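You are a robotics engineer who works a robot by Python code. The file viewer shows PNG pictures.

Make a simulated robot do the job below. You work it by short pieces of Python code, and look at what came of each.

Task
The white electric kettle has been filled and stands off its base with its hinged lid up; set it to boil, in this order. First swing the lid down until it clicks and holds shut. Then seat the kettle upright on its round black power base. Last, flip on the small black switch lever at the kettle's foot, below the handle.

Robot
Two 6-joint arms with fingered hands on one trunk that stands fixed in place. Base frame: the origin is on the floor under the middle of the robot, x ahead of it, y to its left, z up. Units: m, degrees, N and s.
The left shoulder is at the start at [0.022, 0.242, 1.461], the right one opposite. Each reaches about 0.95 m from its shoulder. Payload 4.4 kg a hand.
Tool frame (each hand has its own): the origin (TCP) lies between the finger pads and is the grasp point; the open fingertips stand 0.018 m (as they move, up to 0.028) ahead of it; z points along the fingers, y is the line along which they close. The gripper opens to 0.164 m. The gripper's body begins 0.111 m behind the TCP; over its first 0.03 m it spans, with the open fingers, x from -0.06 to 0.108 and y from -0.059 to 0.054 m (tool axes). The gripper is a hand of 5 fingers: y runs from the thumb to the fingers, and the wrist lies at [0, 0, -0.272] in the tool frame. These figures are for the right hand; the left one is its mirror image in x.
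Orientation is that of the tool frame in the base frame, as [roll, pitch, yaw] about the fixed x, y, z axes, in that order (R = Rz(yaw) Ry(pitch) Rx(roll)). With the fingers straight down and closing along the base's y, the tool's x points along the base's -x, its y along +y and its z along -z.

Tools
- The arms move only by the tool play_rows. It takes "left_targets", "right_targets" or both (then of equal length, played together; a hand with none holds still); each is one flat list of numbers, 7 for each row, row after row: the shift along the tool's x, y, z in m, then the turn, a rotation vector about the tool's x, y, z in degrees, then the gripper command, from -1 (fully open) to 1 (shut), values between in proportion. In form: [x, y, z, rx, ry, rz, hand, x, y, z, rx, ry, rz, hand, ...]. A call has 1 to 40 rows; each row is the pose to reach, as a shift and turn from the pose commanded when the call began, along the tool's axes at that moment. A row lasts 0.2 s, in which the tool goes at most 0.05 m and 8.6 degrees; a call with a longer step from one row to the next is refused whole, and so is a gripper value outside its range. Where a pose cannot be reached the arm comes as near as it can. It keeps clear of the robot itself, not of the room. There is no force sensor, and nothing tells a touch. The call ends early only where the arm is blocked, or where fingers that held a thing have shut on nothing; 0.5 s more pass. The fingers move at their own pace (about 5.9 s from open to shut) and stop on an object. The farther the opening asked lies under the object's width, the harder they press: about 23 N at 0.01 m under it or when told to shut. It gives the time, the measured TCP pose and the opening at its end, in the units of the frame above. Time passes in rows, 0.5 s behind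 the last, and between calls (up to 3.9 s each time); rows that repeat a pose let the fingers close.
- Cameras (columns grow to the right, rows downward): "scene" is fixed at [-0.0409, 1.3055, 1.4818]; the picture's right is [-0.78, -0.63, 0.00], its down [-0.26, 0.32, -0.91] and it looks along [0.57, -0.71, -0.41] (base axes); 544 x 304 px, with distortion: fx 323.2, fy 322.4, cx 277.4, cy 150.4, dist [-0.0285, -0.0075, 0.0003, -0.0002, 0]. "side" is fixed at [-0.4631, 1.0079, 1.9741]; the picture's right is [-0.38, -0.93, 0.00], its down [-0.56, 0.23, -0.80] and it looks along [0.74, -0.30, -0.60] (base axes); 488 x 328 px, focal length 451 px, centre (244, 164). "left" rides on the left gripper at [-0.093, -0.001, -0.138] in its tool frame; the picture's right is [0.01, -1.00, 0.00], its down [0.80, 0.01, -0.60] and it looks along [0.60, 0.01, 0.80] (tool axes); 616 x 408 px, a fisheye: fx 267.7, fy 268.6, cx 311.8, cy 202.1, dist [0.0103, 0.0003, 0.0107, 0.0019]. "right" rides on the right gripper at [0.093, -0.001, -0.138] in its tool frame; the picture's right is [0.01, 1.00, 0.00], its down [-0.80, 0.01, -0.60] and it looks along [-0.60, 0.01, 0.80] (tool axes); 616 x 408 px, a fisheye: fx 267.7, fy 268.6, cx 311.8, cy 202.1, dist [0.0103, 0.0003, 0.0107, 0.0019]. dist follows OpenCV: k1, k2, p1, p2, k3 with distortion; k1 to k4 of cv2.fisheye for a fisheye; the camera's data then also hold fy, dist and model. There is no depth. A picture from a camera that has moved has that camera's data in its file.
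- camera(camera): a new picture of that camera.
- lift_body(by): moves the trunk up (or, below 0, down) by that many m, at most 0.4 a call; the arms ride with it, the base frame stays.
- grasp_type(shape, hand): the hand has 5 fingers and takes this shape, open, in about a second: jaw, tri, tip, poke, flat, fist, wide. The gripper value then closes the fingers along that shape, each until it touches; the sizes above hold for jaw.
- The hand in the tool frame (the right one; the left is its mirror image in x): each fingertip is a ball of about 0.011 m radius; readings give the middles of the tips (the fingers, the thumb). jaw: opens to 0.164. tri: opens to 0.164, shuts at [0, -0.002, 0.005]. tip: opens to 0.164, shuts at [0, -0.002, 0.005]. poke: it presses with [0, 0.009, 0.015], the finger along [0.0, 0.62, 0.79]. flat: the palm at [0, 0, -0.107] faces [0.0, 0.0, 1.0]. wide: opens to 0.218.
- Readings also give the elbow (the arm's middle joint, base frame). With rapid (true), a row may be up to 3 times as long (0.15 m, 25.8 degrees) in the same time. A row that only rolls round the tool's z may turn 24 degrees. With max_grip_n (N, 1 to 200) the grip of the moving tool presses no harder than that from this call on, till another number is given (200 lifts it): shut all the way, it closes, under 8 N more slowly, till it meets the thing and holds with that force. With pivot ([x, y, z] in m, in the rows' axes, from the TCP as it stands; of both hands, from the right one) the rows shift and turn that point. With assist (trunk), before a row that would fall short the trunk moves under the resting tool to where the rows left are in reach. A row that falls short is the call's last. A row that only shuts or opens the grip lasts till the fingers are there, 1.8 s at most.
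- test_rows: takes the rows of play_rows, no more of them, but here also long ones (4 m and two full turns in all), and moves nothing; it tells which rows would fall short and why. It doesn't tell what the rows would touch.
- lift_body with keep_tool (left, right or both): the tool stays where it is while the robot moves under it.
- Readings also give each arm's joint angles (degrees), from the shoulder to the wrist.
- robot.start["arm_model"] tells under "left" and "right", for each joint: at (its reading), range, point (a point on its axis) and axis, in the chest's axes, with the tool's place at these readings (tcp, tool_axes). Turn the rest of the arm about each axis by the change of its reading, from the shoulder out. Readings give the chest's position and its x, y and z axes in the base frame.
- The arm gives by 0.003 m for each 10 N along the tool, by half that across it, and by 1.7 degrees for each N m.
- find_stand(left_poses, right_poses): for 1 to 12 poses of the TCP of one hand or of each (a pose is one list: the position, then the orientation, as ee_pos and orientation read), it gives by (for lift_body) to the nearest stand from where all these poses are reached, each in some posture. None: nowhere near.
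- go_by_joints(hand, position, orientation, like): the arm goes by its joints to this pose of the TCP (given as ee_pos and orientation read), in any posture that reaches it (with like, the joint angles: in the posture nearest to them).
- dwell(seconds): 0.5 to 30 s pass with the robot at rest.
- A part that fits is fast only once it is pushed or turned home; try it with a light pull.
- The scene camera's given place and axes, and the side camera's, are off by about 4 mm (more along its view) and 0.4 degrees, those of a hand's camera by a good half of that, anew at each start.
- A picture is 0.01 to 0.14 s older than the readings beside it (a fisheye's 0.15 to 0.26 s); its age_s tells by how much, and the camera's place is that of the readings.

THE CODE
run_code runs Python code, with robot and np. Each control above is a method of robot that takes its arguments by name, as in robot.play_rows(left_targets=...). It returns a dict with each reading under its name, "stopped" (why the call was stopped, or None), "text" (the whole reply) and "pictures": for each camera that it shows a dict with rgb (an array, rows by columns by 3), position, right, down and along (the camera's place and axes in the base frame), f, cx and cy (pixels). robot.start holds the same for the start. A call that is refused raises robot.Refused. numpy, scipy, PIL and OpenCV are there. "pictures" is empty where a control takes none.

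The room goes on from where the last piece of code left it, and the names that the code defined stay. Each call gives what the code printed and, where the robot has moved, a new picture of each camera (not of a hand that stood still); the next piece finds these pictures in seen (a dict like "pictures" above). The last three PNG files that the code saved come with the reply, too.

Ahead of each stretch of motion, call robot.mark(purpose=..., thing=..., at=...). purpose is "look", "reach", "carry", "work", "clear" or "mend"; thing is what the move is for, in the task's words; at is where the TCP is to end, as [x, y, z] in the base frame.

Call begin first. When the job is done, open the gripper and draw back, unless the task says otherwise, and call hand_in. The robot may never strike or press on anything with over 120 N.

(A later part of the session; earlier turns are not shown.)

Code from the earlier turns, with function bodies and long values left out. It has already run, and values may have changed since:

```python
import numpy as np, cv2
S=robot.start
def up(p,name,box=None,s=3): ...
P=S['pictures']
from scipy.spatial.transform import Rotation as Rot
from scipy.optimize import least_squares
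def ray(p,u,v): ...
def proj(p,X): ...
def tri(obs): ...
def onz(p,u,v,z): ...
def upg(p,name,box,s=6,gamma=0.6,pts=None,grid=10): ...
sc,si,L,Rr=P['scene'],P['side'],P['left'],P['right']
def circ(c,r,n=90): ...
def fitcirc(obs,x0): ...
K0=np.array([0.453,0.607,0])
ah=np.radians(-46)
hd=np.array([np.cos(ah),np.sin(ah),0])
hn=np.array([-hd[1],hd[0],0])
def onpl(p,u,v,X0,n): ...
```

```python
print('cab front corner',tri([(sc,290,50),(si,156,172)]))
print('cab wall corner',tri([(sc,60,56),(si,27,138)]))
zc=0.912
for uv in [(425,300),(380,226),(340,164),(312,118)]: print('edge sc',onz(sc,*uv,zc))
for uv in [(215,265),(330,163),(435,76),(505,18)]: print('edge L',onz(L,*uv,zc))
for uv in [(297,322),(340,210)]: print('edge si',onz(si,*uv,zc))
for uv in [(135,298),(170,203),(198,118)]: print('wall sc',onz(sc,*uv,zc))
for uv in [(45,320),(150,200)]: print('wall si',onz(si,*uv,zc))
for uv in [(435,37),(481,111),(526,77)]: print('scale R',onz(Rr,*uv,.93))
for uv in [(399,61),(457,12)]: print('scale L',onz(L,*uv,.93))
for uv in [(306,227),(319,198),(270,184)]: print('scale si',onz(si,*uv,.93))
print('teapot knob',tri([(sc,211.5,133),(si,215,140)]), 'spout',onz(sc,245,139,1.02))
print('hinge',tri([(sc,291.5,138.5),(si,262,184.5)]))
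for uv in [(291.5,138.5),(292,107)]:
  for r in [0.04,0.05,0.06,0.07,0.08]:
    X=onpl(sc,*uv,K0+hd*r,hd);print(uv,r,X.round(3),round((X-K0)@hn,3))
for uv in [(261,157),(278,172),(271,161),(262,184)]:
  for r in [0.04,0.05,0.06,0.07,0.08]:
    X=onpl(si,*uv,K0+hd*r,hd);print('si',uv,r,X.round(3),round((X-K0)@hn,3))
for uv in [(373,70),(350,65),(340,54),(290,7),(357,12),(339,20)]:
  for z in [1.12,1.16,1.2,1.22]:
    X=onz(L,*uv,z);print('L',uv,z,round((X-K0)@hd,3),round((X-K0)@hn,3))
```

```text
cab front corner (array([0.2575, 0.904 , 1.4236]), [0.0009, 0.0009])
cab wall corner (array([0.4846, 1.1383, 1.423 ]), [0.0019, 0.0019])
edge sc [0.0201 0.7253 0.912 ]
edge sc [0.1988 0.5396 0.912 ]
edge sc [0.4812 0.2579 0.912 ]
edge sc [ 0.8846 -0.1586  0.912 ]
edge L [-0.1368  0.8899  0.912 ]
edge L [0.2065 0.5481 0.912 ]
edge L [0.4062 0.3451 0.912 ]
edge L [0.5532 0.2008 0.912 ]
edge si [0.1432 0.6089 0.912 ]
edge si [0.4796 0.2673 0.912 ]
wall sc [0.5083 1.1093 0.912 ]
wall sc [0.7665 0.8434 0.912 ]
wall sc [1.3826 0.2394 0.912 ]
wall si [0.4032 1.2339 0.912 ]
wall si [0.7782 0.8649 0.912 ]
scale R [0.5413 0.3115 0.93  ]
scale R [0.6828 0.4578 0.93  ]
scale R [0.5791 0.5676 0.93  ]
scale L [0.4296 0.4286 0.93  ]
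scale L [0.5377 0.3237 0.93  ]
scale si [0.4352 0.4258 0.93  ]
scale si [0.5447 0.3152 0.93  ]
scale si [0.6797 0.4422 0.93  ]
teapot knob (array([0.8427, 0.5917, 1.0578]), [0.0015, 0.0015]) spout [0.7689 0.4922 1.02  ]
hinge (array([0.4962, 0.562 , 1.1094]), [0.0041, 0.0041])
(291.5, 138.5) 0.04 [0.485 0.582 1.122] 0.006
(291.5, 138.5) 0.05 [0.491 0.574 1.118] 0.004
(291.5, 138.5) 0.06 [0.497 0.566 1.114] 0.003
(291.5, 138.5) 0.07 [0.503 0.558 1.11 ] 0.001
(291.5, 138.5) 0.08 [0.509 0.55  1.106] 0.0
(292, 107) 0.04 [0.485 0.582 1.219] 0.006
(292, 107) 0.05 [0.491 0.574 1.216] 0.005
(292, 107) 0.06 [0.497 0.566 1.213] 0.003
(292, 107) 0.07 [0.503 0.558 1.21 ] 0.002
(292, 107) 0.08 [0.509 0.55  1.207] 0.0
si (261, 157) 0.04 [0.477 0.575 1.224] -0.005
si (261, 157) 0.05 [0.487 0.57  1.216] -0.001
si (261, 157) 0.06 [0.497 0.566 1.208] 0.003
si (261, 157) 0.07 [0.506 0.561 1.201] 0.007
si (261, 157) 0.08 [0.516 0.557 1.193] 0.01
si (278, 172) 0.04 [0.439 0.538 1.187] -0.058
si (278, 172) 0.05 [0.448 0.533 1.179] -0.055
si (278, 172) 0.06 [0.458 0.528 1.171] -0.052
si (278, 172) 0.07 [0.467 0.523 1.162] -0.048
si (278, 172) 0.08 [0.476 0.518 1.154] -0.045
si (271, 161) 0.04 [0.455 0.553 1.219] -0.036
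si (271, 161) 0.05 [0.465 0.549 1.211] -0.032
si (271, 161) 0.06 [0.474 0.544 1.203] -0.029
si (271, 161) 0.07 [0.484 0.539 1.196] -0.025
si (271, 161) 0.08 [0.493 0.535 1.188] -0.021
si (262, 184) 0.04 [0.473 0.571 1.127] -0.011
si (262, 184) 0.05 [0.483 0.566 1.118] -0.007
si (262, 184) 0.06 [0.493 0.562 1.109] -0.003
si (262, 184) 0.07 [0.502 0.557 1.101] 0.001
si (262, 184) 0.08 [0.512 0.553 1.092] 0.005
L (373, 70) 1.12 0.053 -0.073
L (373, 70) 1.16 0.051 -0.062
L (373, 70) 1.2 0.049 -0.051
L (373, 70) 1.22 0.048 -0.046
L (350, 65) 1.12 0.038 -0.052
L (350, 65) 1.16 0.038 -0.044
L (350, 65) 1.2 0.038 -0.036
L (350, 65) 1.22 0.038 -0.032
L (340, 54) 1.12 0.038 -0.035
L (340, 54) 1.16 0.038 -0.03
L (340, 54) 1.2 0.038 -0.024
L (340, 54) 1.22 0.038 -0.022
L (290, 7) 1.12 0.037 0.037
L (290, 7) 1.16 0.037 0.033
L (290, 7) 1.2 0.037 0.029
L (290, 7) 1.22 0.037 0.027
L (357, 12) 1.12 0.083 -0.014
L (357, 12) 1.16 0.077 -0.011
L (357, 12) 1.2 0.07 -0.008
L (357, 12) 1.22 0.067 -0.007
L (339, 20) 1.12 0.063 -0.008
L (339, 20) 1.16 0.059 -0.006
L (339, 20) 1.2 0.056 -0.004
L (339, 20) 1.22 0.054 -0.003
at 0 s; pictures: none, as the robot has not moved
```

```python
from scipy.spatial.transform import Slerp
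from scipy.interpolate import CubicSpline, PchipInterpolator
U=np.array([.7071,-.7071,0]);W=np.array([.7071,.7071,0]);Z=np.array([0,0,1.])
def uwz(X): X=np.array(X);return np.array([X@U,X@W,X[2]]).round(3)
def ori(a,p,r=0):
    a,p=np.radians([a,p]);z=np.array([np.cos(p)*np.cos(a),np.cos(p)*np.sin(a),-np.sin(p)]);y=np.array([-np.sin(a),np.cos(a),0]);x=np.cross(y,z)
    return np.stack([x,y,z],1)@Rot.from_euler('z',r,degrees=True).as_matrix()
def rpy(R): return Rot.from_matrix(R).as_euler('xyz',degrees=True)
def Rm(o): return Rot.from_euler('xyz',o,degrees=True).as_matrix()
AM=S['arm_model']['left']
chest=[np.array(S['chest position']),np.array(S['chest axes']).T]
def fk(q,dz=0):
    R=np.eye(3);t=np.zeros(3);pts=[]
    for i in range(7):
        p=np.array(AM['point'][i]);pts.append(R@p+t);ax=np.array(AM['axis'][i])
        if np.linalg.norm(ax)<.5: continue
        Ri=Rot.from_rotvec(ax/np.linalg.norm(ax)*np.radians(q[i]-AM['at'][i])).as_matrix()
        t=t+R@(p-Ri@p);R=R@Ri
    c=chest[0]+dz*Z;C=chest[1]
    return c+C@(R@np.array(AM['tcp'])+t),C@R@np.array(AM['tool_axes']).T,[c+C@p for p in pts]
def ik(p,R,q0,dz=0):
    idx=[0,1,3,4,5,6];rg=np.array(AM['range'])[idx]
    def full(x): q=np.zeros(7);q[idx]=x;return q
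    def res(x):
        a,b,_=fk(full(x),dz);return np.r_[(a-p)*10,Rot.from_matrix(b@R.T).as_rotvec()]
    r=least_squares(res,np.clip(np.array(q0)[idx],rg[:,0]+.1,rg[:,1]-.1),bounds=(rg[:,0],rg[:,1]))
    return full(r.x),np.linalg.norm(r.fun)
def kp(r,n,z): return K0+hd*r+hn*n+Z*z
B0=np.array([0.539,0.865,0])
TH=np.array([0,-0.096,0.003])
q=np.array(S['left_joint angles'])
print(fk(q)[0],S['left_ee_pos'])
for dz in [0,-0.1,-0.2]:
  q=np.array(S['left_joint angles']);print('dz',dz)
  for name,p,R in [('lid0',kp(.08,0,1.21)-ori(44,50)@TH,ori(44,50)),('lid1',kp(-.03,0,1.13)-ori(44,50)@TH,ori(44,50)),
    ('pre',kp(-.008,-.07,1.06),ori(44,15)),('grasp',kp(0,0,1.04),ori(44,15)),('lift',kp(0,0,1.09),ori(44,15)),('over',B0+Z*1.09,ori(50,15)),('set',B0+Z*1.05,ori(50,15)),('set p5',B0+Z*1.05,ori(50,5)),
    ('sw',B0+np.array([-.016,-.112,.96]),ori(50,40))]:
    q,e=ik(p,R,q,dz);pts=fk(q,dz)[2];print(name,q.round(0),round(e,3),'elbow',uwz(pts[3]),'wrist',uwz(pts[5]))
```

```text
[0.38193817 0.57926783 1.28451693] [0.3886, 0.5859, 1.2793]
dz 0
lid0 [ -22.  111.    0.  119. -128.   57.    4.] 0.046 elbow [-0.373  0.443  1.573] wrist [-0.115  0.574  1.42 ]
lid1 [ -43.  111.    0.  114. -148.   48.   20.] 0.163 elbow [-0.379  0.44   1.564] wrist [-0.196  0.571  1.326]
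pre [ -25.   65.    0.  123. -164.   62.  -13.] 0.557 elbow [-0.439  0.353  1.323] wrist [-0.152  0.498  1.261]
grasp [ -19.   59.    0.  109. -164.   49.  -24.] 0.51 elbow [-0.415  0.356  1.285] wrist [-0.163  0.557  1.223]
lift [ -18.   66.    0.  116. -164.   58.  -16.] 0.463 elbow [-0.421  0.378  1.321] wrist [-0.145  0.549  1.27 ]
over [   6.   59.    0.   58. -164.   20.  -38.] 0.228 elbow [-0.328  0.441  1.282] wrist [-0.248  0.749  1.206]
set [   9.   55.    0.   49. -164.   12.  -42.] 0.237 elbow [-0.306  0.442  1.264] wrist [-0.255  0.749  1.162]
set p5 [  14.   44.    0.   39.  -86.  -25. -131.] 0.0 elbow [-0.249  0.434  1.222] wrist [-0.207  0.723  1.074]
sw [   2.   39.    0.   62.  -38.  -26. -172.] 0.343 elbow [-0.281  0.375  1.187] wrist [-0.162  0.651  1.057]
dz -0.1
lid0 [  -3.  111.    0.  116. -112.   76.  -10.] 0.171 elbow [-0.369  0.442  1.482] wrist [-0.08   0.586  1.424]
lid1 [ -22.  111.    0.  113. -123.   73.   -3.] 0.406 elbow [-0.373  0.443  1.473] wrist [-0.127  0.603  1.328]
pre [ -25.   84.    0.  135. -164.   75.    6.] 0.414 elbow [-0.434  0.405  1.324] wrist [-0.125  0.469  1.236]
grasp [ -18.   74.    0.  121. -164.   65.   -8.] 0.401 elbow [-0.424  0.399  1.264] wrist [-0.132  0.537  1.21 ]
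lift [ -19.   83.    0.  126. -164.   70.    1.] 0.327 elbow [-0.423  0.417  1.315] wrist [-0.121  0.524  1.245]
over [   2.   69.    0.   72. -164.   34.  -28.] 0.167 elbow [-0.363  0.447  1.235] wrist [-0.23   0.744  1.199]
set [   3.   65.    0.   68. -164.   30.  -31.] 0.196 elbow [-0.351  0.444  1.213] wrist [-0.237  0.747  1.164]
set p5 [   1.   65.    0.   65. -164.   20.  -32.] 0.344 elbow [-0.357  0.439  1.213] wrist [-0.259  0.745  1.15 ]
sw [   3.   56.    0.   81. -164.   55.  -33.] 0.007 elbow [-0.33   0.426  1.164] wrist [-0.146  0.696  1.136]
dz -0.2
lid0 [  13.  111.    0.  109. -102.   88.  -22.] 0.181 elbow [-0.368  0.44   1.391] wrist [-0.081  0.594  1.432]
lid1 [  -2.  111.    0.  102. -104.   89.  -25.] 0.499 elbow [-0.369  0.442  1.383] wrist [-0.118  0.651  1.357]
pre [ -50.  147.    0.  141. -164.   85.   75.] 0.117 elbow [-0.188  0.467  1.465] wrist [-0.099  0.424  1.153]
grasp [ -51.  147.    0.  128. -164.   70.   72.] 0.154 elbow [-0.187  0.47   1.461] wrist [-0.095  0.499  1.148]
lift [ -46.  144.    0.  131. -164.   77.   68.] 0.087 elbow [-0.207  0.462  1.469] wrist [-0.089  0.489  1.165]
over [ -66.  143.    0.   76. -164.   29.   69.] 0.133 elbow [-0.208  0.494  1.41 ] wrist [-0.191  0.737  1.191]
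set [ -66.  142.    0.   76. -164.   22.   68.] 0.309 elbow [-0.216  0.494  1.409] wrist [-0.201  0.737  1.19 ]
set p5 [ -66.  142.    0.   78. -164.   28.   69.] 0.437 elbow [-0.212  0.494  1.41 ] wrist [-0.194  0.729  1.182]
sw [ -66.  147.    0.   86. -158.   16.   67.] 0.145 elbow [-0.185  0.495  1.413] wrist [-0.156  0.696  1.156]
at 0 s; pictures: none, as the robot has not moved
```

```python
def shot(c,n=4):
    ps=[robot.camera(camera=c)['pictures'][c] for _ in range(n)]
    p=dict(ps[-1]);p['rgb']=np.mean([x['rgb'].astype(float) for x in ps],0).round().astype(np.uint8);return p
sc0,si0,L0,R0=shot('scene'),shot('side'),shot('left'),shot('right')
upg(R0,'a.png',(495,0,605,90),10,gamma=.55)
upg(si0,'b.png',(215,70,325,190),8,gamma=.55)
upg(sc0,'c.png',(270,0,370,115),8,gamma=.55)
```

```text
at 0 s; pictures: a.png, b.png, c.png
```

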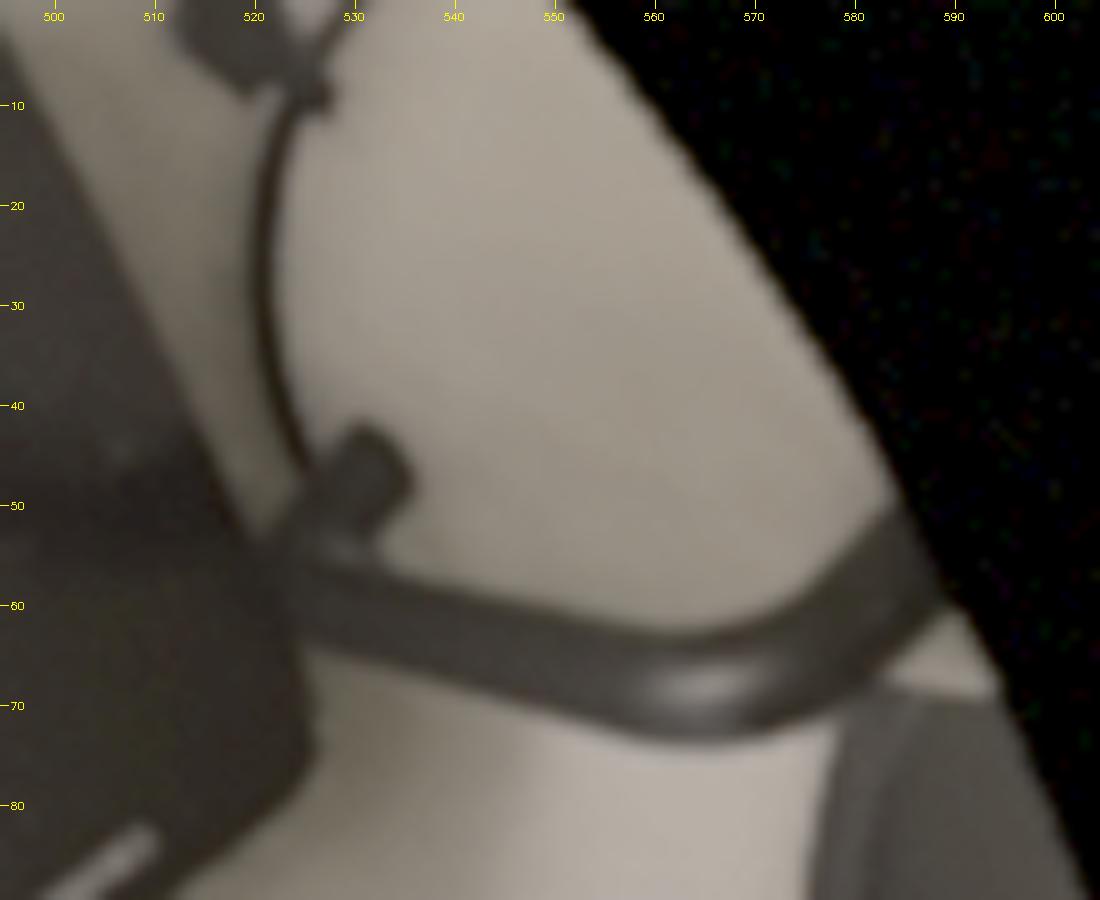

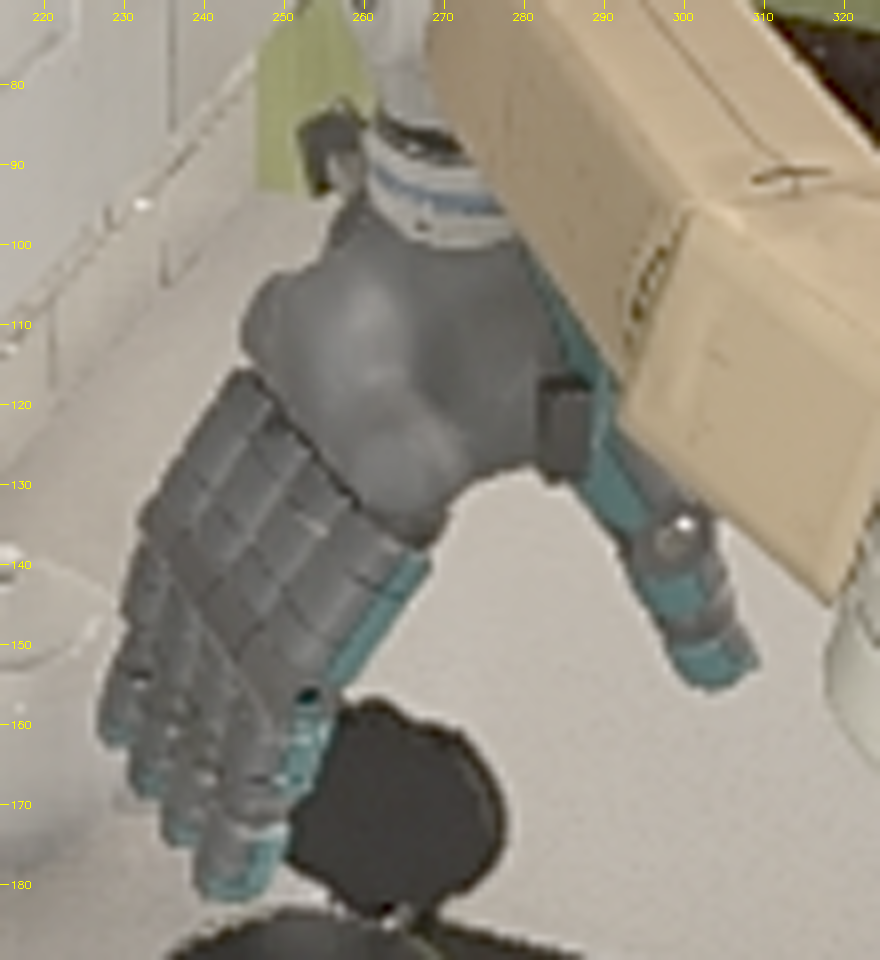

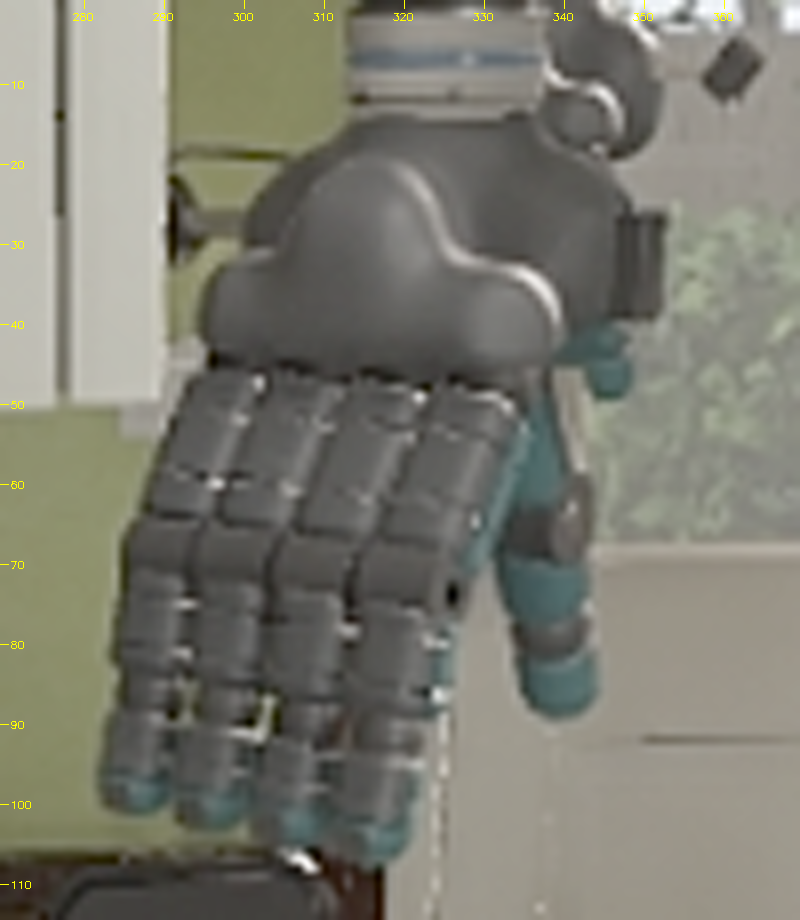

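```python
PTS=np.array(AM['point']);AX=np.array(AM['axis']);AT=np.array(AM['at']);RG=np.array(AM['range'])
def rv(ax,a):
    ax=ax/np.linalg.norm(ax);Kx=np.array([[0,-ax[2],ax[1]],[ax[2],0,-ax[0]],[-ax[1],ax[0],0]]);return np.eye(3)+np.sin(a)*Kx+(1-np.cos(a))*Kx@Kx
IDX=[0,1,3,4,5,6]
OFF=np.zeros(3)
def fkj(q,dz=0):
    R=chest[1].copy();t=chest[0]+dz*Z+OFF;pts=[];axs=[]
    for i in range(7):
        p=PTS[i];pts.append(R@p+t);axs.append(R@AX[i])
        if i==2: continue
        Ri=rv(AX[i],np.radians(q[i]-AT[i]));t=t+R@(p-Ri@p);R=R@Ri
    return R@np.array(AM['tcp'])+t,R@np.array(AM['tool_axes']).T,np.array(pts),np.array(axs)
def ik(p,R,q0,dz=0,lim=False,it=60):
    q=np.array(q0,float)
    for k in range(it):
        a,b,pts,axs=fkj(q,dz);e=np.r_[(p-a)*3,Rot.from_matrix(R@b.T).as_rotvec()]
        if np.linalg.norm(e)<1e-4:break
        J=np.r_[3*np.cross(axs[IDX],a-pts[IDX]).T,axs[IDX].T]
        d=np.linalg.solve(J.T@J+1e-4*np.eye(6),J.T@e);d*=min(1,.4/np.abs(d).max())
        q[IDX]+=np.degrees(d)
        if lim:q=np.clip(q,RG[:,0],RG[:,1])
    return q,np.linalg.norm(e)
rng=np.random.default_rng(0)
def allik(p,R,dz=0,n=14):
    out=[]
    for k in range(n):
        q,e=ik(p,R,rng.uniform(RG[:,0],RG[:,1]),dz)
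        if e>1e-3: continue
        for qq in [q,q+np.array([0,0,0,0,180,-2*q[5],180])]:
            qq=(qq+180)%360-180
            if (qq[:4]>=RG[:4,0]-1e-6).all() and (qq[:4]<=RG[:4,1]+1e-6).all() and not any(np.abs(qq-o).max()<8 for o in out): out.append(qq)
    return out
for name,p,R in [('lid0',kp(.08,0,1.21)-ori(44,60)@TH,ori(44,60)),('lid1',kp(-.03,0,1.13)-ori(44,60)@TH,ori(44,60)),
    ('lid0 p20',kp(.08,0,1.21)-ori(44,20)@TH,ori(44,20)),('lid1 p20',kp(-.03,0,1.13)-ori(44,20)@TH,ori(44,20)),
    ('pre',kp(-.008,-.07,1.06),ori(44,15)),('grasp',kp(0,0,1.04),ori(44,15)),('grasp0',kp(0,0,1.04),ori(44,0)),('grasp30',kp(0,0,1.04),ori(44,30)),('lift',kp(0,0,1.09),ori(44,15)),('over',B0+Z*1.09,ori(50,15)),('set',B0+Z*1.05,ori(50,15)),('set a70',B0+Z*1.05,ori(70,15)),('set a30',B0+Z*1.05,ori(30,15)),
    ('sw',B0+np.array([-.016,-.112,.96]),ori(50,40))]:
    print(name)
    for q in allik(p,R):
        pts=fkj(q)[2];print('   ',q.round(0),'elbow',uwz(pts[3]),'wrist',uwz(pts[5]))
```

```text
lid0
lid1
lid0 p20
    [ -22.   72.    0.  129.   -7.  -73. -179.] elbow [-0.434  0.382  1.356] wrist [-0.129  0.492  1.304]
    [-22.  72.   0. 129. 173.  73.   1.] elbow [-0.434  0.382  1.356] wrist [-0.129  0.492  1.304]
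lid1 p20
    [-41.  75.   0. 118. 157.  56.  22.] elbow [-0.472  0.339  1.396] wrist [-0.239  0.493  1.224]
    [ -41.   75.    0.  118.  -23.  -56. -158.] elbow [-0.472  0.339  1.396] wrist [-0.239  0.493  1.224]
pre
    [-27.  26.   0. 117. 134.  49. -12.] elbow [-0.358  0.192  1.166] wrist [-0.123  0.417  1.13 ]
    [-27.  26.   0. 117. -46. -49. 168.] elbow [-0.358  0.192  1.166] wrist [-0.122  0.417  1.131]
grasp
    [-17.  31.   0. 104. -44. -46. 172.] elbow [-0.339  0.255  1.163] wrist [-0.113  0.487  1.11 ]
    [-17.  31.   0. 104. 136.  46.  -8.] elbow [-0.339  0.255  1.163] wrist [-0.114  0.487  1.11 ]
grasp0
    [-16.  24.   0.  92.  99.  42.  20.] elbow [-0.308  0.235  1.143] wrist [-0.114  0.478  1.04 ]
    [ -16.   24.    0.   92.  -81.  -42. -160.] elbow [-0.308  0.235  1.143] wrist [-0.113  0.478  1.04 ]
grasp30
    [-16.  41.   0. 110. -14. -58. 159.] elbow [-0.364  0.304  1.197] wrist [-0.113  0.514  1.176]
    [-16.  41.   0. 110. 166.  58. -21.] elbow [-0.364  0.304  1.197] wrist [-0.113  0.514  1.176]
lift
    [-18.  36.   0. 112. -36. -53. 168.] elbow [-0.362  0.274  1.184] wrist [-0.113  0.487  1.16 ]
    [-18.  36.   0. 112. 144.  53. -12.] elbow [-0.362  0.274  1.184] wrist [-0.113  0.487  1.16 ]
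over
    [  7.  52.   0.  59. 152.  27.  -2.] elbow [-0.304  0.431  1.249] wrist [-0.207  0.731  1.16 ]
    [  7.  52.   0.  59. -28. -27. 178.] elbow [-0.304  0.431  1.249] wrist [-0.207  0.731  1.16 ]
set
    [ 10.  48.   0.  50. 139.  22.   8.] elbow [-0.279  0.432  1.234] wrist [-0.207  0.731  1.12 ]
    [  10.   48.    0.   50.  -41.  -22. -172.] elbow [-0.279  0.432  1.234] wrist [-0.207  0.731  1.12 ]
set a70
    [  23.   42.    0.   40.  -44.  -43. -172.] elbow [-0.202  0.458  1.233] wrist [-0.119  0.755  1.12 ]
    [ 23.  42.   0.  40. 136.  43.   8.] elbow [-0.202  0.458  1.233] wrist [-0.12   0.755  1.12 ]
set a30
    [  9.  53.   0.  38.   2.  12. 143.] elbow [-0.298  0.441  1.256] wrist [-0.298  0.739  1.12 ]
    [   9.   53.    0.   38. -178.  -12.  -37.] elbow [-0.298  0.441  1.256] wrist [-0.299  0.739  1.12 ]
sw
    [   6.   45.    0.   67. -175.   43.  -34.] elbow [-0.284  0.41   1.216] wrist [-0.144  0.695  1.135]
    [  6.  45.   0.  67.   5. -43. 146.] elbow [-0.284  0.41   1.216] wrist [-0.144  0.695  1.135]
at 0 s; pictures: none, as the robot has not moved
```

```python
HR,HZ=0.060,1.112
def lidp(s,h,n,ang):
    a=np.radians(ang);return kp(HR-s*np.cos(a)+h*np.sin(a),n,HZ+s*np.sin(a)+h*np.cos(a))
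def lidmodel(ang):
    t=np.linspace(0,2*np.pi,80)
    rim=[lidp(min(.06+.057*np.cos(x),.103),0.0,.057*np.sin(x),ang) for x in t]
    knob=[lidp(.06+.012*np.cos(x),0.024,.012*np.sin(x),ang) for x in t[::3]]
    return [rim,knob,circ(kp(0,0,1.109),.058)]
m=lidmodel(81)
upg(L0,'a.png',(220,0,400,120),7,pts=m)
upg(si0,'b.png',(225,145,295,220),12,pts=m)
upg(sc0,'c.png',(262,98,332,165),12,pts=m)
print('cab knobs',onpl(si,235,55,W*.795,W)@np.array([U,W,Z]).T,onpl(si,248,43,W*.795,W)@np.array([U,W,Z]).T)
for a,p in [(15,65),(30,65),(44,65),(44,55),(60,55),(70,50)]:
    q=np.array(S['left_joint angles']);print(a,p)
    for ang in [100,80,40,0]:
        R=ori(a,p);q,e=ik(lidp(.09,.015,0,ang),R,q);pts=fkj(q)[2];print('   ',ang,q.round(0),round(e,3),'elbow',uwz(pts[3]),'wrist',uwz(pts[5]))
```

```text
cab knobs [-0.12577393  0.79498475  1.54371928] [-0.04595376  0.79498475  1.54364833]
15 65
    100 [  11.   74.    0.  104. -116.   83.  -58.] 0.0 elbow [-0.344  0.475  1.372] wrist [-0.076  0.648  1.444]
    80 [   4.   84.    0.  105. -108.   73.  -58.] 0.0 elbow [-0.376  0.463  1.425] wrist [-0.107  0.649  1.45 ]
    40 [-25. 112.   0. 103. -87.  38. -60.] 0.001 elbow [-0.371  0.443  1.577] wrist [-0.165  0.65   1.428]
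    0 [-47. 125.   0.  99. -70.  15. -69.] 0.0 elbow [-0.314  0.461  1.614] wrist [-0.196  0.651  1.373]
30 65
    100 [  15.   68.    0.  106. -126.   93.  -44.] 0.0 elbow [-0.318  0.481  1.342] wrist [-0.048  0.637  1.445]
    80 [   9.   77.    0.  107. -119.   85.  -42.] 0.0 elbow [-0.355  0.472  1.388] wrist [-0.079  0.637  1.45 ]
    40 [ -10.   95.    0.  107. -107.   62.  -40.] 0.0 elbow [-0.397  0.446  1.485] wrist [-0.138  0.639  1.428]
    0 [ -16.   90.    0.  105. -112.   57.  -42.] 0.0 elbow [-0.41   0.434  1.457] wrist [-0.169  0.639  1.373]
44 65
    100 [  20.   61.    0.  105. -135.  103.  -33.] 0.0 elbow [-0.283  0.486  1.315] wrist [-0.02   0.633  1.444]
    80 [  15.   69.    0.  107. -128.   97.  -30.] 0.0 elbow [-0.324  0.48   1.351] wrist [-0.052  0.634  1.45 ]
    40 [  -1.   84.    0.  108. -118.   79.  -27.] 0.0 elbow [-0.385  0.456  1.424] wrist [-0.11   0.635  1.428]
    0 [  -8.   82.    0.  106. -121.   72.  -28.] 0.0 elbow [-0.401  0.439  1.41 ] wrist [-0.141  0.635  1.373]
44 55
    100 [  14.   60.    0.  113. -145.   99.  -29.] 0.0 elbow [-0.299  0.469  1.299] wrist [-0.021  0.592  1.421]
    80 [   9.   70.    0.  115. -138.   92.  -24.] 0.0 elbow [-0.344  0.466  1.345] wrist [-0.052  0.593  1.426]
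    40 [  -8.   88.    0.  115. -129.   72.  -16.] 0.0 elbow [-0.4    0.444  1.443] wrist [-0.111  0.594  1.404]
    0 [ -15.   83.    0.  113. -135.   66.  -17.] 0.0 elbow [-0.415  0.426  1.418] wrist [-0.141  0.594  1.35 ]
60 55
    100 [  21.   49.    0.  110. -160.  113.  -24.] 0.0 elbow [-0.236  0.472  1.262] wrist [0.022 0.597 1.421]
    80 [  17.   57.    0.  112. -152.  109.  -19.] 0.0 elbow [-0.281  0.474  1.291] wrist [-0.009  0.598  1.426]
    40 [   5.   71.    0.  114. -141.   96.  -11.] 0.0 elbow [-0.357  0.456  1.347] wrist [-0.068  0.599  1.404]
    0 [  -4.   70.    0.  112. -144.   87.  -11.] 0.0 elbow [-0.38   0.432  1.337] wrist [-0.098  0.599  1.35 ]
70 50
    100 [-52. 176.   0. 102. -83.  28.  41.] 0.0 elbow [-0.018  0.418  1.676] wrist [0.055 0.59  1.406]
    80 [-50. 170.   0. 105. -92.  30.  44.] 0.0 elbow [-0.055  0.429  1.686] wrist [0.024 0.59  1.412]
    40 [ -51.  159.    0.  109. -109.   34.   51.] 0.0 elbow [-0.115  0.455  1.677] wrist [-0.034  0.591  1.39 ]
    0 [ -61.  160.    0.  107. -123.   31.   66.] 0.0 elbow [-0.107  0.477  1.639] wrist [-0.065  0.592  1.335]
at 0 s; pictures: a.png, b.png, c.png
```

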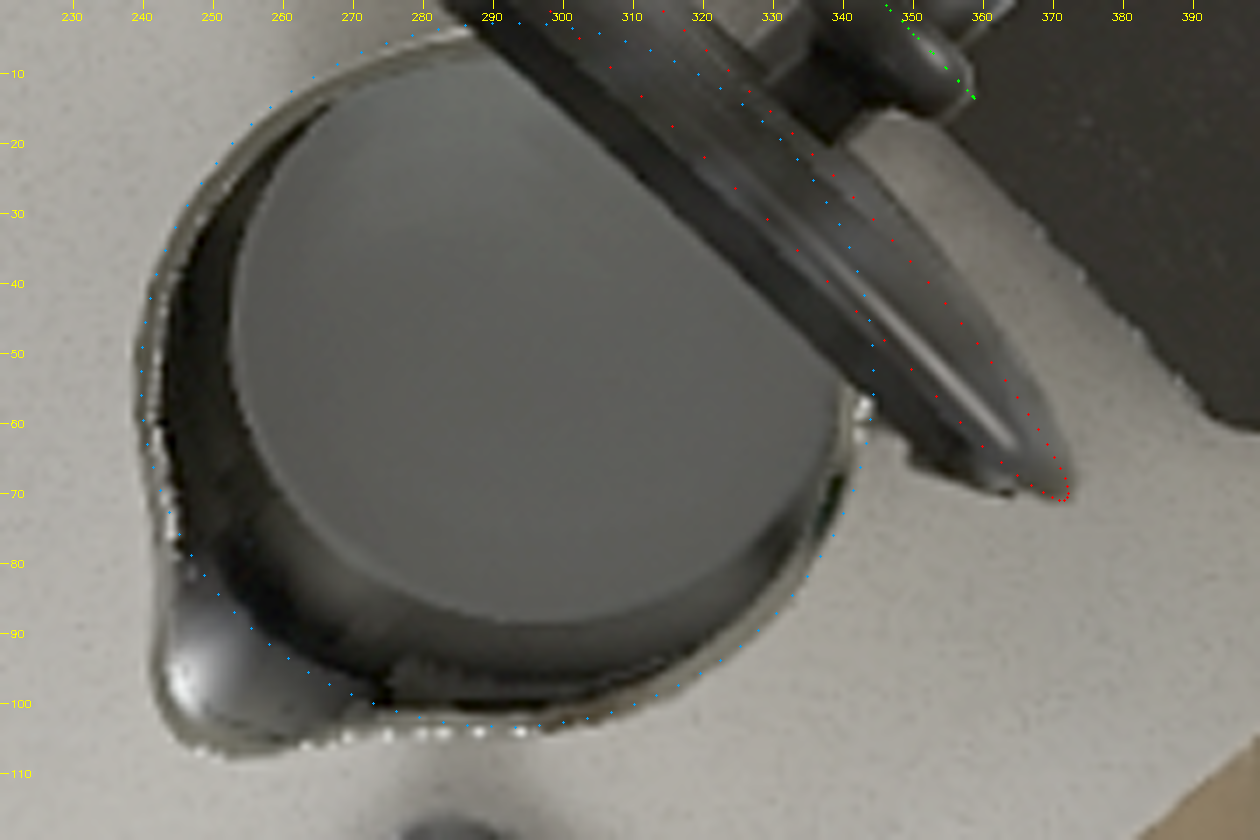

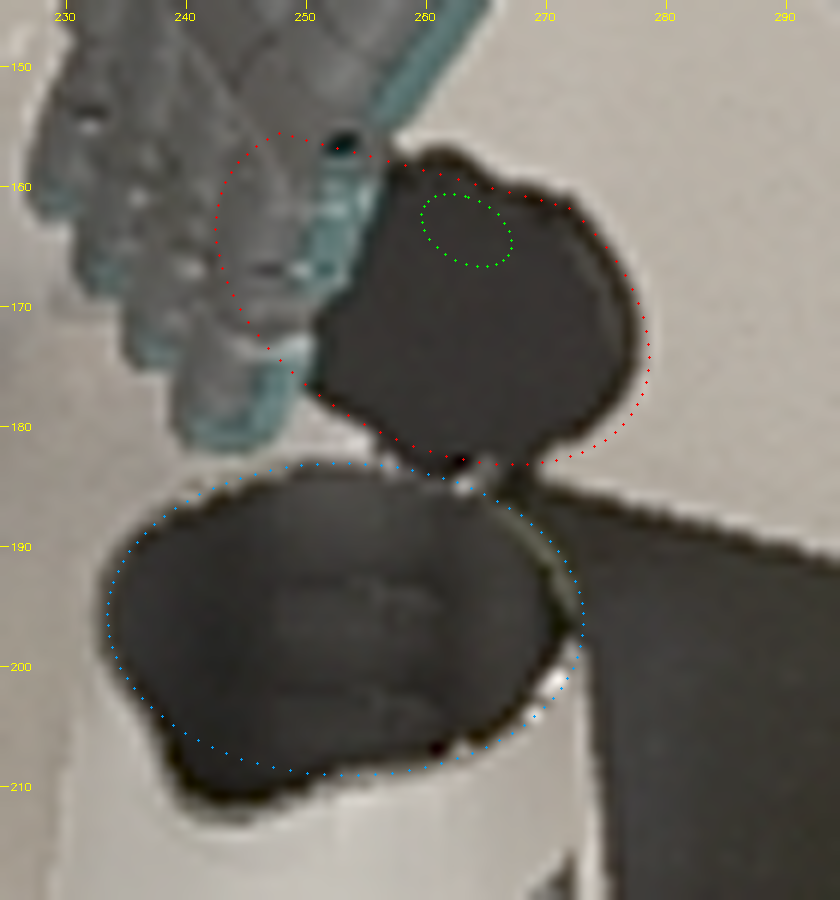

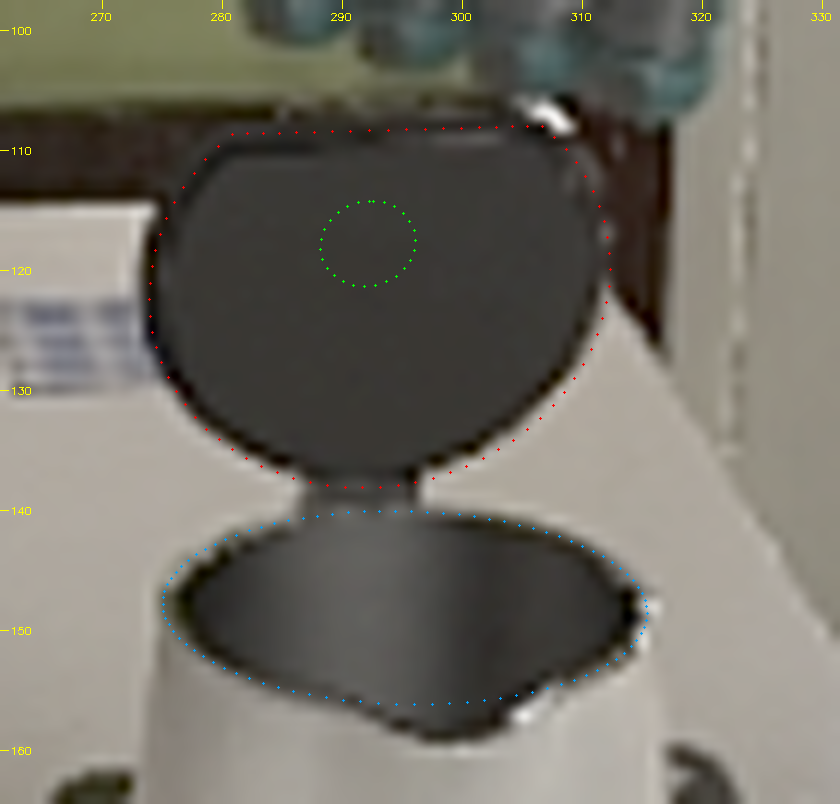

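```python
PK=np.array([0,0.009,0.015])-0.011*np.array([0,.62,.79])   # middle of the pressing fingertip
RL=ori(40,65)
tip_pre=kp(0.092,-0.031,1.197)
robot.mark(purpose='reach',thing='kettle lid',at=(tip_pre-RL@PK).round(3).tolist())
r=robot.grasp_type(shape='poke',hand='left');print(r['text'])
```

```text
clock: 1.6
left_ee_pos: [0.3882, 0.5856, 1.2791]
left_orientation: [-179.8, -0.4, 179.9]
left_grip_width: 0.0
left_shape: poke
left_fingertips: [[-0.0435, 0.0138, -0.0269], [-0.014, 0.0127, -0.0274], [0.0139, 0.0135, -0.0272], [0.0434, 0.0128, -0.027], [0.0003, 0.0028, 0.0011]]
left_joint angles: [3.5, 102.4, 0.0, 95.9, -77.4, 92.1, -83.2]
left_elbow: [0.0565, 0.5865, 1.539]
right_ee_pos: [0.6428, 0.0726, 1.321]
right_orientation: [179.9, 0.2, 179.7]
right_grip_width: 0.1636
right_shape: jaw
right_fingertips: [[0.0423, 0.0928, 0.0075], [0.0143, 0.0931, 0.0071], [-0.0143, 0.0927, 0.0066], [-0.0433, 0.0934, 0.0075], [0.0002, -0.0959, 0.004]]
right_joint angles: [93.4, -5.6, 0.0, 29.4, 18.9, -113.9, -57.8]
right_elbow: [0.366, -0.0902, 1.4922]
trunk travel left (down, up): [-0.713, 0.029]
chest position: [0.0098, 0.007, 1.4591]
chest axes: [[1.0, 0.0, -0.0063], [0.0, 1.0, -0.0049], [0.0063, 0.0049, 1.0]]
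at 2 s; pictures: scene, left, side
```

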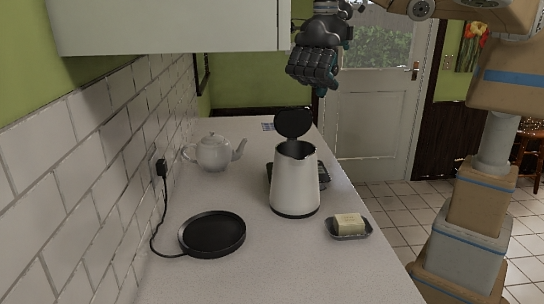

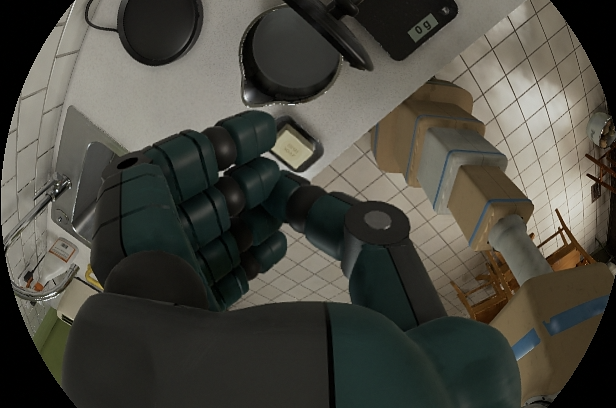

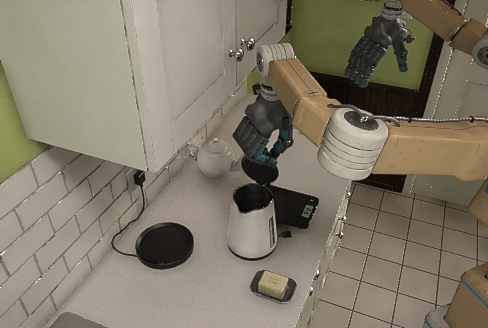

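```python
pk_sc,pk_si,pk_L=seen['scene'],seen['side'],seen['left']
p0=np.array(r['left_ee_pos']);R0m=Rm(r['left_orientation'])
tips=[p0+R0m@np.array(t) for t in r['left_fingertips']]
upg(pk_si,'a.png',(220,85,310,190),9,pts=[tips])
upg(pk_sc,'b.png',(275,5,360,115),9,pts=[tips])
PK=np.array([0,0.003,0.001])
def orit(a,p,t): return ori(a,p)@Rot.from_euler('x',-t,degrees=True).as_matrix()
print(orit(44,90,20)[:,2]@U)
for a,p,t0,t1 in [(20,70,20,0),(30,70,20,0),(40,70,20,0),(30,70,15,5),(20,70,15,10)]:
    q=np.array(S['left_joint angles']);print(a,p,t0)
    for ang,t in [(105,t0),(80,t0),(40,(t0+t1)/2),(0,t1)]:
        R=orit(a,p,t);q,e=ik(lidp(.09,.015,-.031,ang),R,q);pts=fkj(q)[2];print('   ',ang,q.round(0),round(e,3),'elbow',uwz(pts[3]),'wrist',uwz(pts[5]),'cam',uwz(lidp(.09,.015,-.031,ang)+R@[-.093,0,-.138]))
```

```text
-0.34196477251188445
20 70 20
    105 [  25.   48.    0.  109. -156.  121.  -60.] 0.0 elbow [-0.216  0.478  1.263] wrist [0.036 0.598 1.435] cam [0.049 0.736 1.349]
    80 [  20.   57.    0.  111. -145.  117.  -55.] 0.0 elbow [-0.271  0.481  1.297] wrist [-0.003  0.599  1.443] cam [0.011 0.737 1.357]
    40 [  -3.   87.    0.  112. -114.   81.  -46.] 0.0 elbow [-0.389  0.453  1.442] wrist [-0.105  0.616  1.433] cam [-0.07   0.745  1.341]
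    0 [-23. 100.   0. 105. -98.  49. -54.] 0.0 elbow [-0.402  0.435  1.515] wrist [-0.179  0.635  1.383] cam [-0.122  0.755  1.288]
30 70 20
    105 [  28.   44.    0.  105. -162.  126.  -55.] 0.0 elbow [-0.187  0.479  1.257] wrist [0.056 0.608 1.435] cam [0.045 0.746 1.349]
    80 [  24.   53.    0.  108. -151.  123.  -50.] 0.0 elbow [-0.24   0.484  1.282] wrist [0.017 0.609 1.443] cam [0.006 0.747 1.357]
    40 [   3.   80.    0.  111. -120.   92.  -38.] 0.0 elbow [-0.373  0.461  1.4  ] wrist [-0.087  0.618  1.433] cam [-0.075  0.752  1.341]
    0 [ -18.   94.    0.  107. -106.   58.  -41.] 0.0 elbow [-0.408  0.435  1.483] wrist [-0.163  0.629  1.383] cam [-0.129  0.758  1.288]
40 70 20
    105 [  31.   41.    0.  100. -167.  129.  -50.] 0.0 elbow [-0.162  0.481  1.256] wrist [0.073 0.622 1.435] cam [0.039 0.756 1.349]
    80 [  27.   49.    0.  104. -157.  128.  -45.] 0.0 elbow [-0.212  0.487  1.275] wrist [0.035 0.622 1.443] cam [0.    0.756 1.357]
    40 [   8.   74.    0.  109. -126.  102.  -32.] 0.0 elbow [-0.351  0.468  1.367] wrist [-0.07   0.623  1.433] cam [-0.081  0.757  1.341]
    0 [ -13.   89.    0.  108. -112.   68.  -30.] 0.0 elbow [-0.407  0.437  1.449] wrist [-0.147  0.626  1.383] cam [-0.136  0.759  1.288]
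30 70 15
    105 [  26.   49.    0.  106. -151.  121.  -50.] 0.0 elbow [-0.217  0.484  1.272] wrist [0.033 0.612 1.442] cam [0.034 0.748 1.352]
    80 [  21.   59.    0.  109. -141.  117.  -46.] 0.0 elbow [-0.271  0.486  1.305] wrist [-0.005  0.613  1.45 ] cam [-0.005  0.749  1.36 ]
    40 [   3.   80.    0.  111. -120.   92.  -38.] 0.0 elbow [-0.373  0.461  1.4  ] wrist [-0.087  0.618  1.433] cam [-0.075  0.752  1.341]
    0 [ -11.   87.    0.  109. -115.   71.  -39.] 0.0 elbow [-0.405  0.438  1.436] wrist [-0.14   0.623  1.382] cam [-0.117  0.755  1.288]
20 70 15
    105 [  23.   53.    0.  109. -145.  116.  -56.] 0.0 elbow [-0.245  0.483  1.283] wrist [0.014 0.606 1.442] cam [0.038 0.74  1.352]
    80 [  17.   64.    0.  111. -134.  110.  -51.] 0.0 elbow [-0.3    0.482  1.324] wrist [-0.024  0.606  1.45 ] cam [-0.    0.74  1.36]
    40 [   0.   83.    0.  112. -119.   87.  -46.] 0.0 elbow [-0.382  0.457  1.418] wrist [-0.094  0.611  1.431] cam [-0.064  0.743  1.34 ]
    0 [ -11.   86.    0.  110. -118.   73.  -47.] 0.0 elbow [-0.405  0.437  1.43 ] wrist [-0.135  0.616  1.379] cam [-0.1    0.746  1.287]
at 2 s; pictures: a.png, b.png
```

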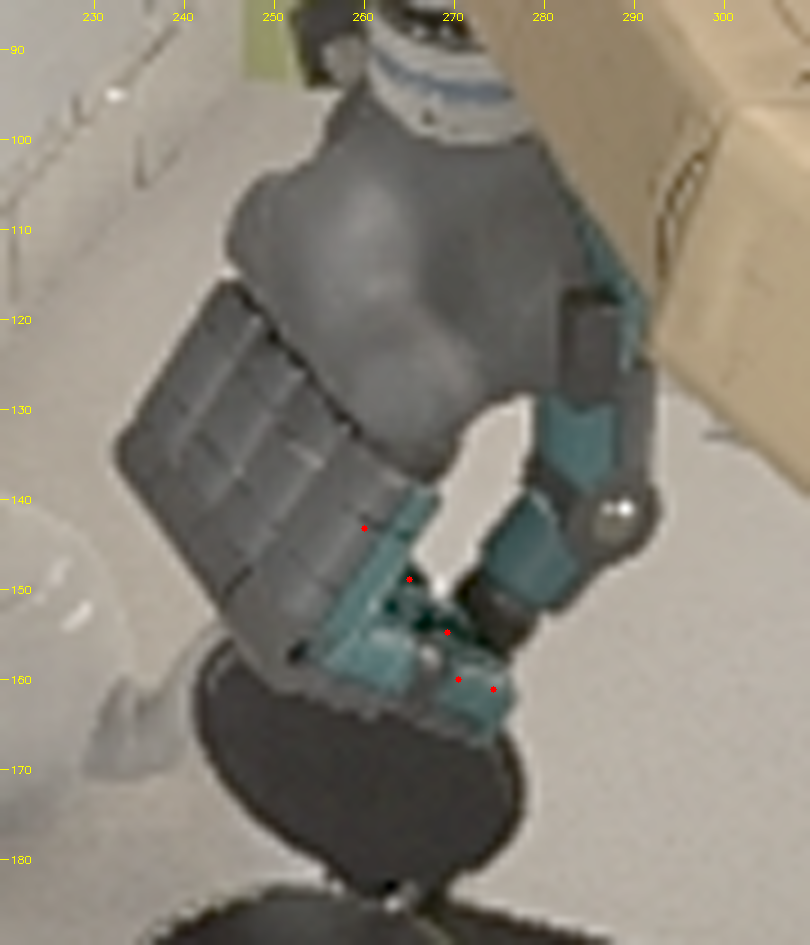

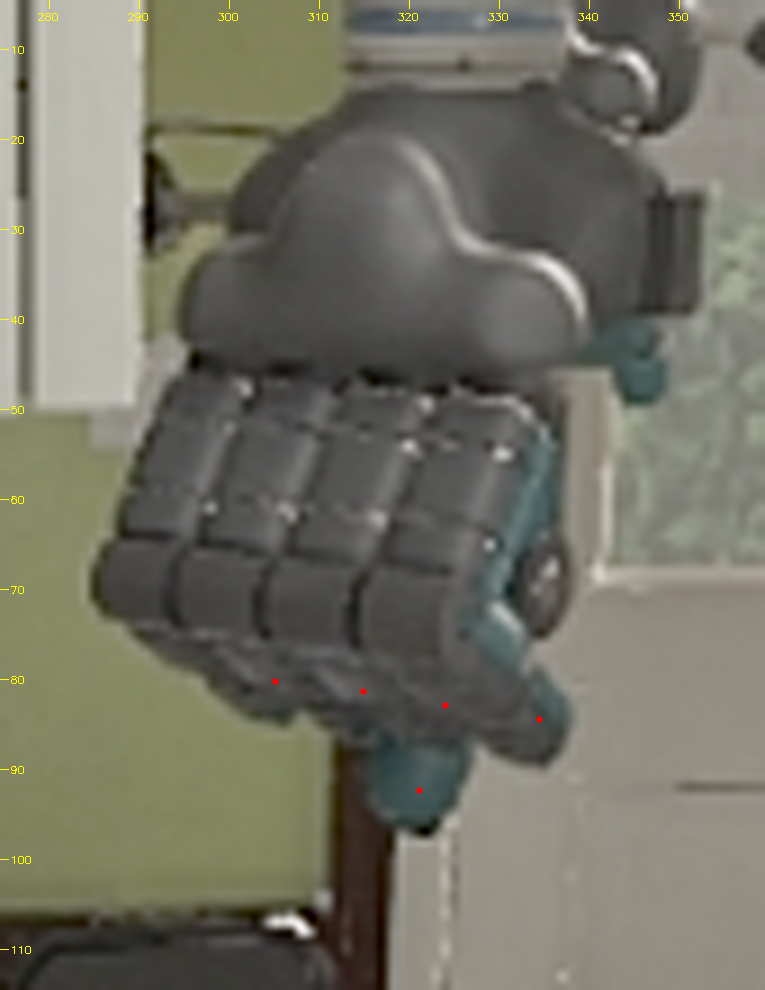

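```python
CMD={'p':(np.array(S['left_ee_pos'])+p0)/2,'R':Rot.from_matrix([Rm(S['left_orientation']),R0m]).mean().as_matrix(),'g':-1}
def path(wps,n,ease=True):
    ps=[CMD['p']]+[np.array(w[0]) for w in wps];Rs=[CMD['R']]+[w[1] for w in wps];gs=[CMD['g']]+[w[2] for w in wps]
    rvs=[Rot.from_matrix(Rs[0].T@R).as_rotvec() for R in Rs]
    d=[0]
    for i in range(1,len(ps)): d.append(d[-1]+max(np.linalg.norm(ps[i]-ps[i-1]),.25*np.linalg.norm(rvs[i]-rvs[i-1]),1e-4))
    d=np.array(d)/d[-1];t=np.arange(1,n+1)/n
    if ease: t=.35*t+.65*(1-np.cos(np.pi*t))/2
    I=lambda v:PchipInterpolator(d,np.array(v))(t)
    return [(p,Rs[0]@Rot.from_rotvec(v).as_matrix(),float(np.clip(g,-1,1))) for p,v,g in zip(I(ps),I(rvs),I(gs))]
def rows(poses):
    o=[]
    for p,R,g in poses: o+=list(CMD['R'].T@(p-CMD['p']))+list(Rot.from_matrix(CMD['R'].T@R).as_rotvec(degrees=True))+[g]
    return [float(round(x,5)) for x in o]
def test(poses): print(robot.test_rows(left_targets=rows(poses))['text'])
LOG=[]
def show(r):
    p=np.array(r['left_ee_pos']);R=Rm(r['left_orientation']);LOG.append((dict(CMD),r))
    print('stopped',r['stopped'],'| t',r['clock'],'pos',p,'err',(p-CMD['p']).round(4),'rot err',Rot.from_matrix(R@CMD['R'].T).as_rotvec(degrees=True).round(1))
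    print(' q',r['left_joint angles'],'grip',r['left_grip_width'],'tips',r['left_fingertips'],'chest',r['chest position'])
def play(poses,**k):
    r=robot.play_rows(left_targets=rows(poses),**k)
    CMD.update(p=poses[-1][0],R=poses[-1][1],g=poses[-1][2]);show(r)
    if r['stopped']: print(r['text'])
    return r
RL=orit(30,73,5)
ps=path([(kp(.03,-.042,1.268)-RL@PK,orit(16,81,3),-1),(kp(.078,-.032,1.243)-RL@PK,orit(26,75,5),-1),(kp(.083,-.031,1.205)-RL@PK,RL,-1)],11)
t=robot.test_rows(left_targets=rows(ps));print({k:v for k,v in t.items() if k!='pictures'})
```

```text
{'stopped': None, 'text': 'every row is in reach\nleft fingertips at the last pose, as now bent (base frame): [[0.509, 0.547, 1.248], [0.485, 0.533, 1.239], [0.462, 0.52, 1.231], [0.438, 0.506, 1.222], [0.485, 0.524, 1.208]]', 'every row is in reach': '', 'left fingertips at the last pose, as now bent (base frame)': [[0.509, 0.547, 1.248], [0.485, 0.533, 1.239], [0.462, 0.52, 1.231], [0.438, 0.506, 1.222], [0.485, 0.524, 1.208]]}
at 2 s; pictures: scene, side
```

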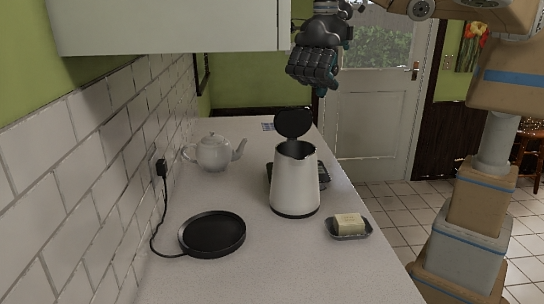

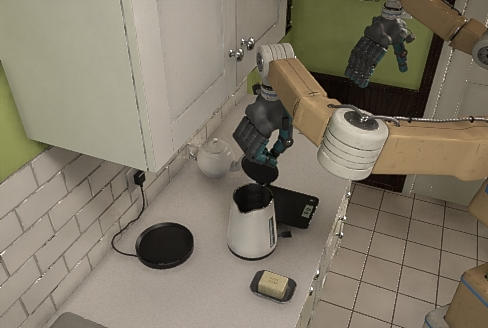

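```python
robot.mark(purpose='reach',thing='kettle lid',at=ps[-1][0].round(3).tolist())
r=play(ps)
```

```text
stopped None | t 5.0 pos [0.4852 0.521  1.2068] err [-0.0045 -0.002   0.0011] rot err [ 0.2 -0.4 -0.1]
 q [19.9, 65.5, 0.0, 109.3, -124.5, 108.6, -40.5] grip 0.0 tips [[-0.0433, 0.0094, -0.0315], [-0.0136, 0.009, -0.0321], [0.0143, 0.0087, -0.0322], [0.0431, 0.0095, -0.0321], [0.0003, 0.0, 0.003]] chest [0.0097, 0.0064, 1.4602]
at 5 s; pictures: scene, left, side
```

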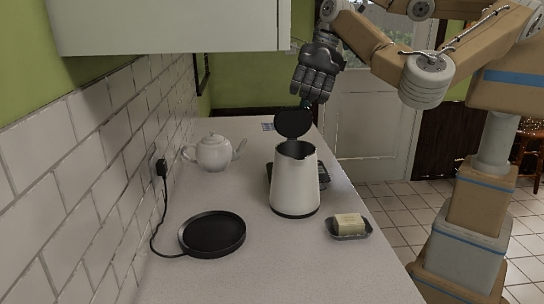

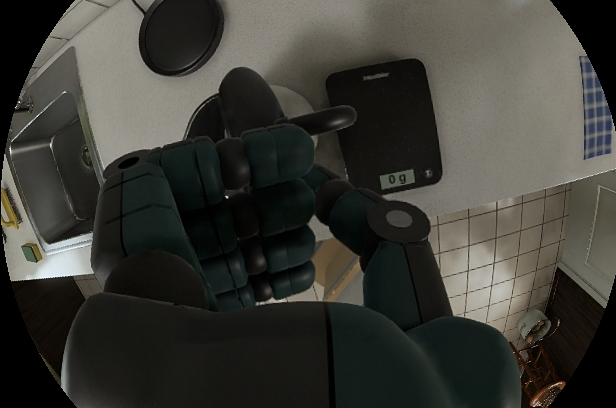

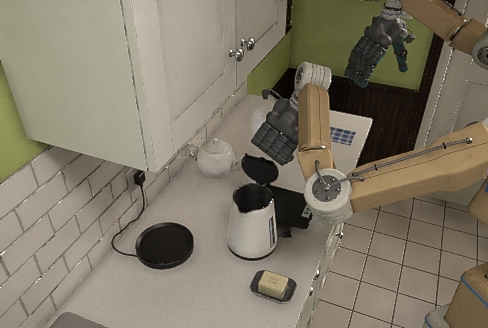

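```python
rr=robot.camera(camera='left');print(rr['text'])
L1=shot('left');sc1=shot('scene');si1=shot('side')
print(L1['position'],seen['left']['position'])
def tipsw(r): 
    p=np.array(r['left_ee_pos']);R=Rm(r['left_orientation']);return [p+R@np.array(t) for t in r['left_fingertips']]
hm=[kp(a,0,z) for a,z in [(.075,.945),(.122,.962),(.121,1.027),(.117,1.072),(.103,1.086),(.061,1.087)]]
upg(L1,'a.png',(130,0,370,190),5,pts=m+[tipsw(r),hm,circ([.5388,.865,.933],.0912)])
upg(si1,'b.png',(225,110,325,220),9,pts=m+[tipsw(r)])
upg(sc1,'c.png',(262,60,345,165),9,pts=m+[tipsw(r)])
```

```text
taken
[0.5341 0.5336 1.3666] [0.5341 0.5336 1.3666]
at 5 s; pictures: a.png, b.png, c.png
```

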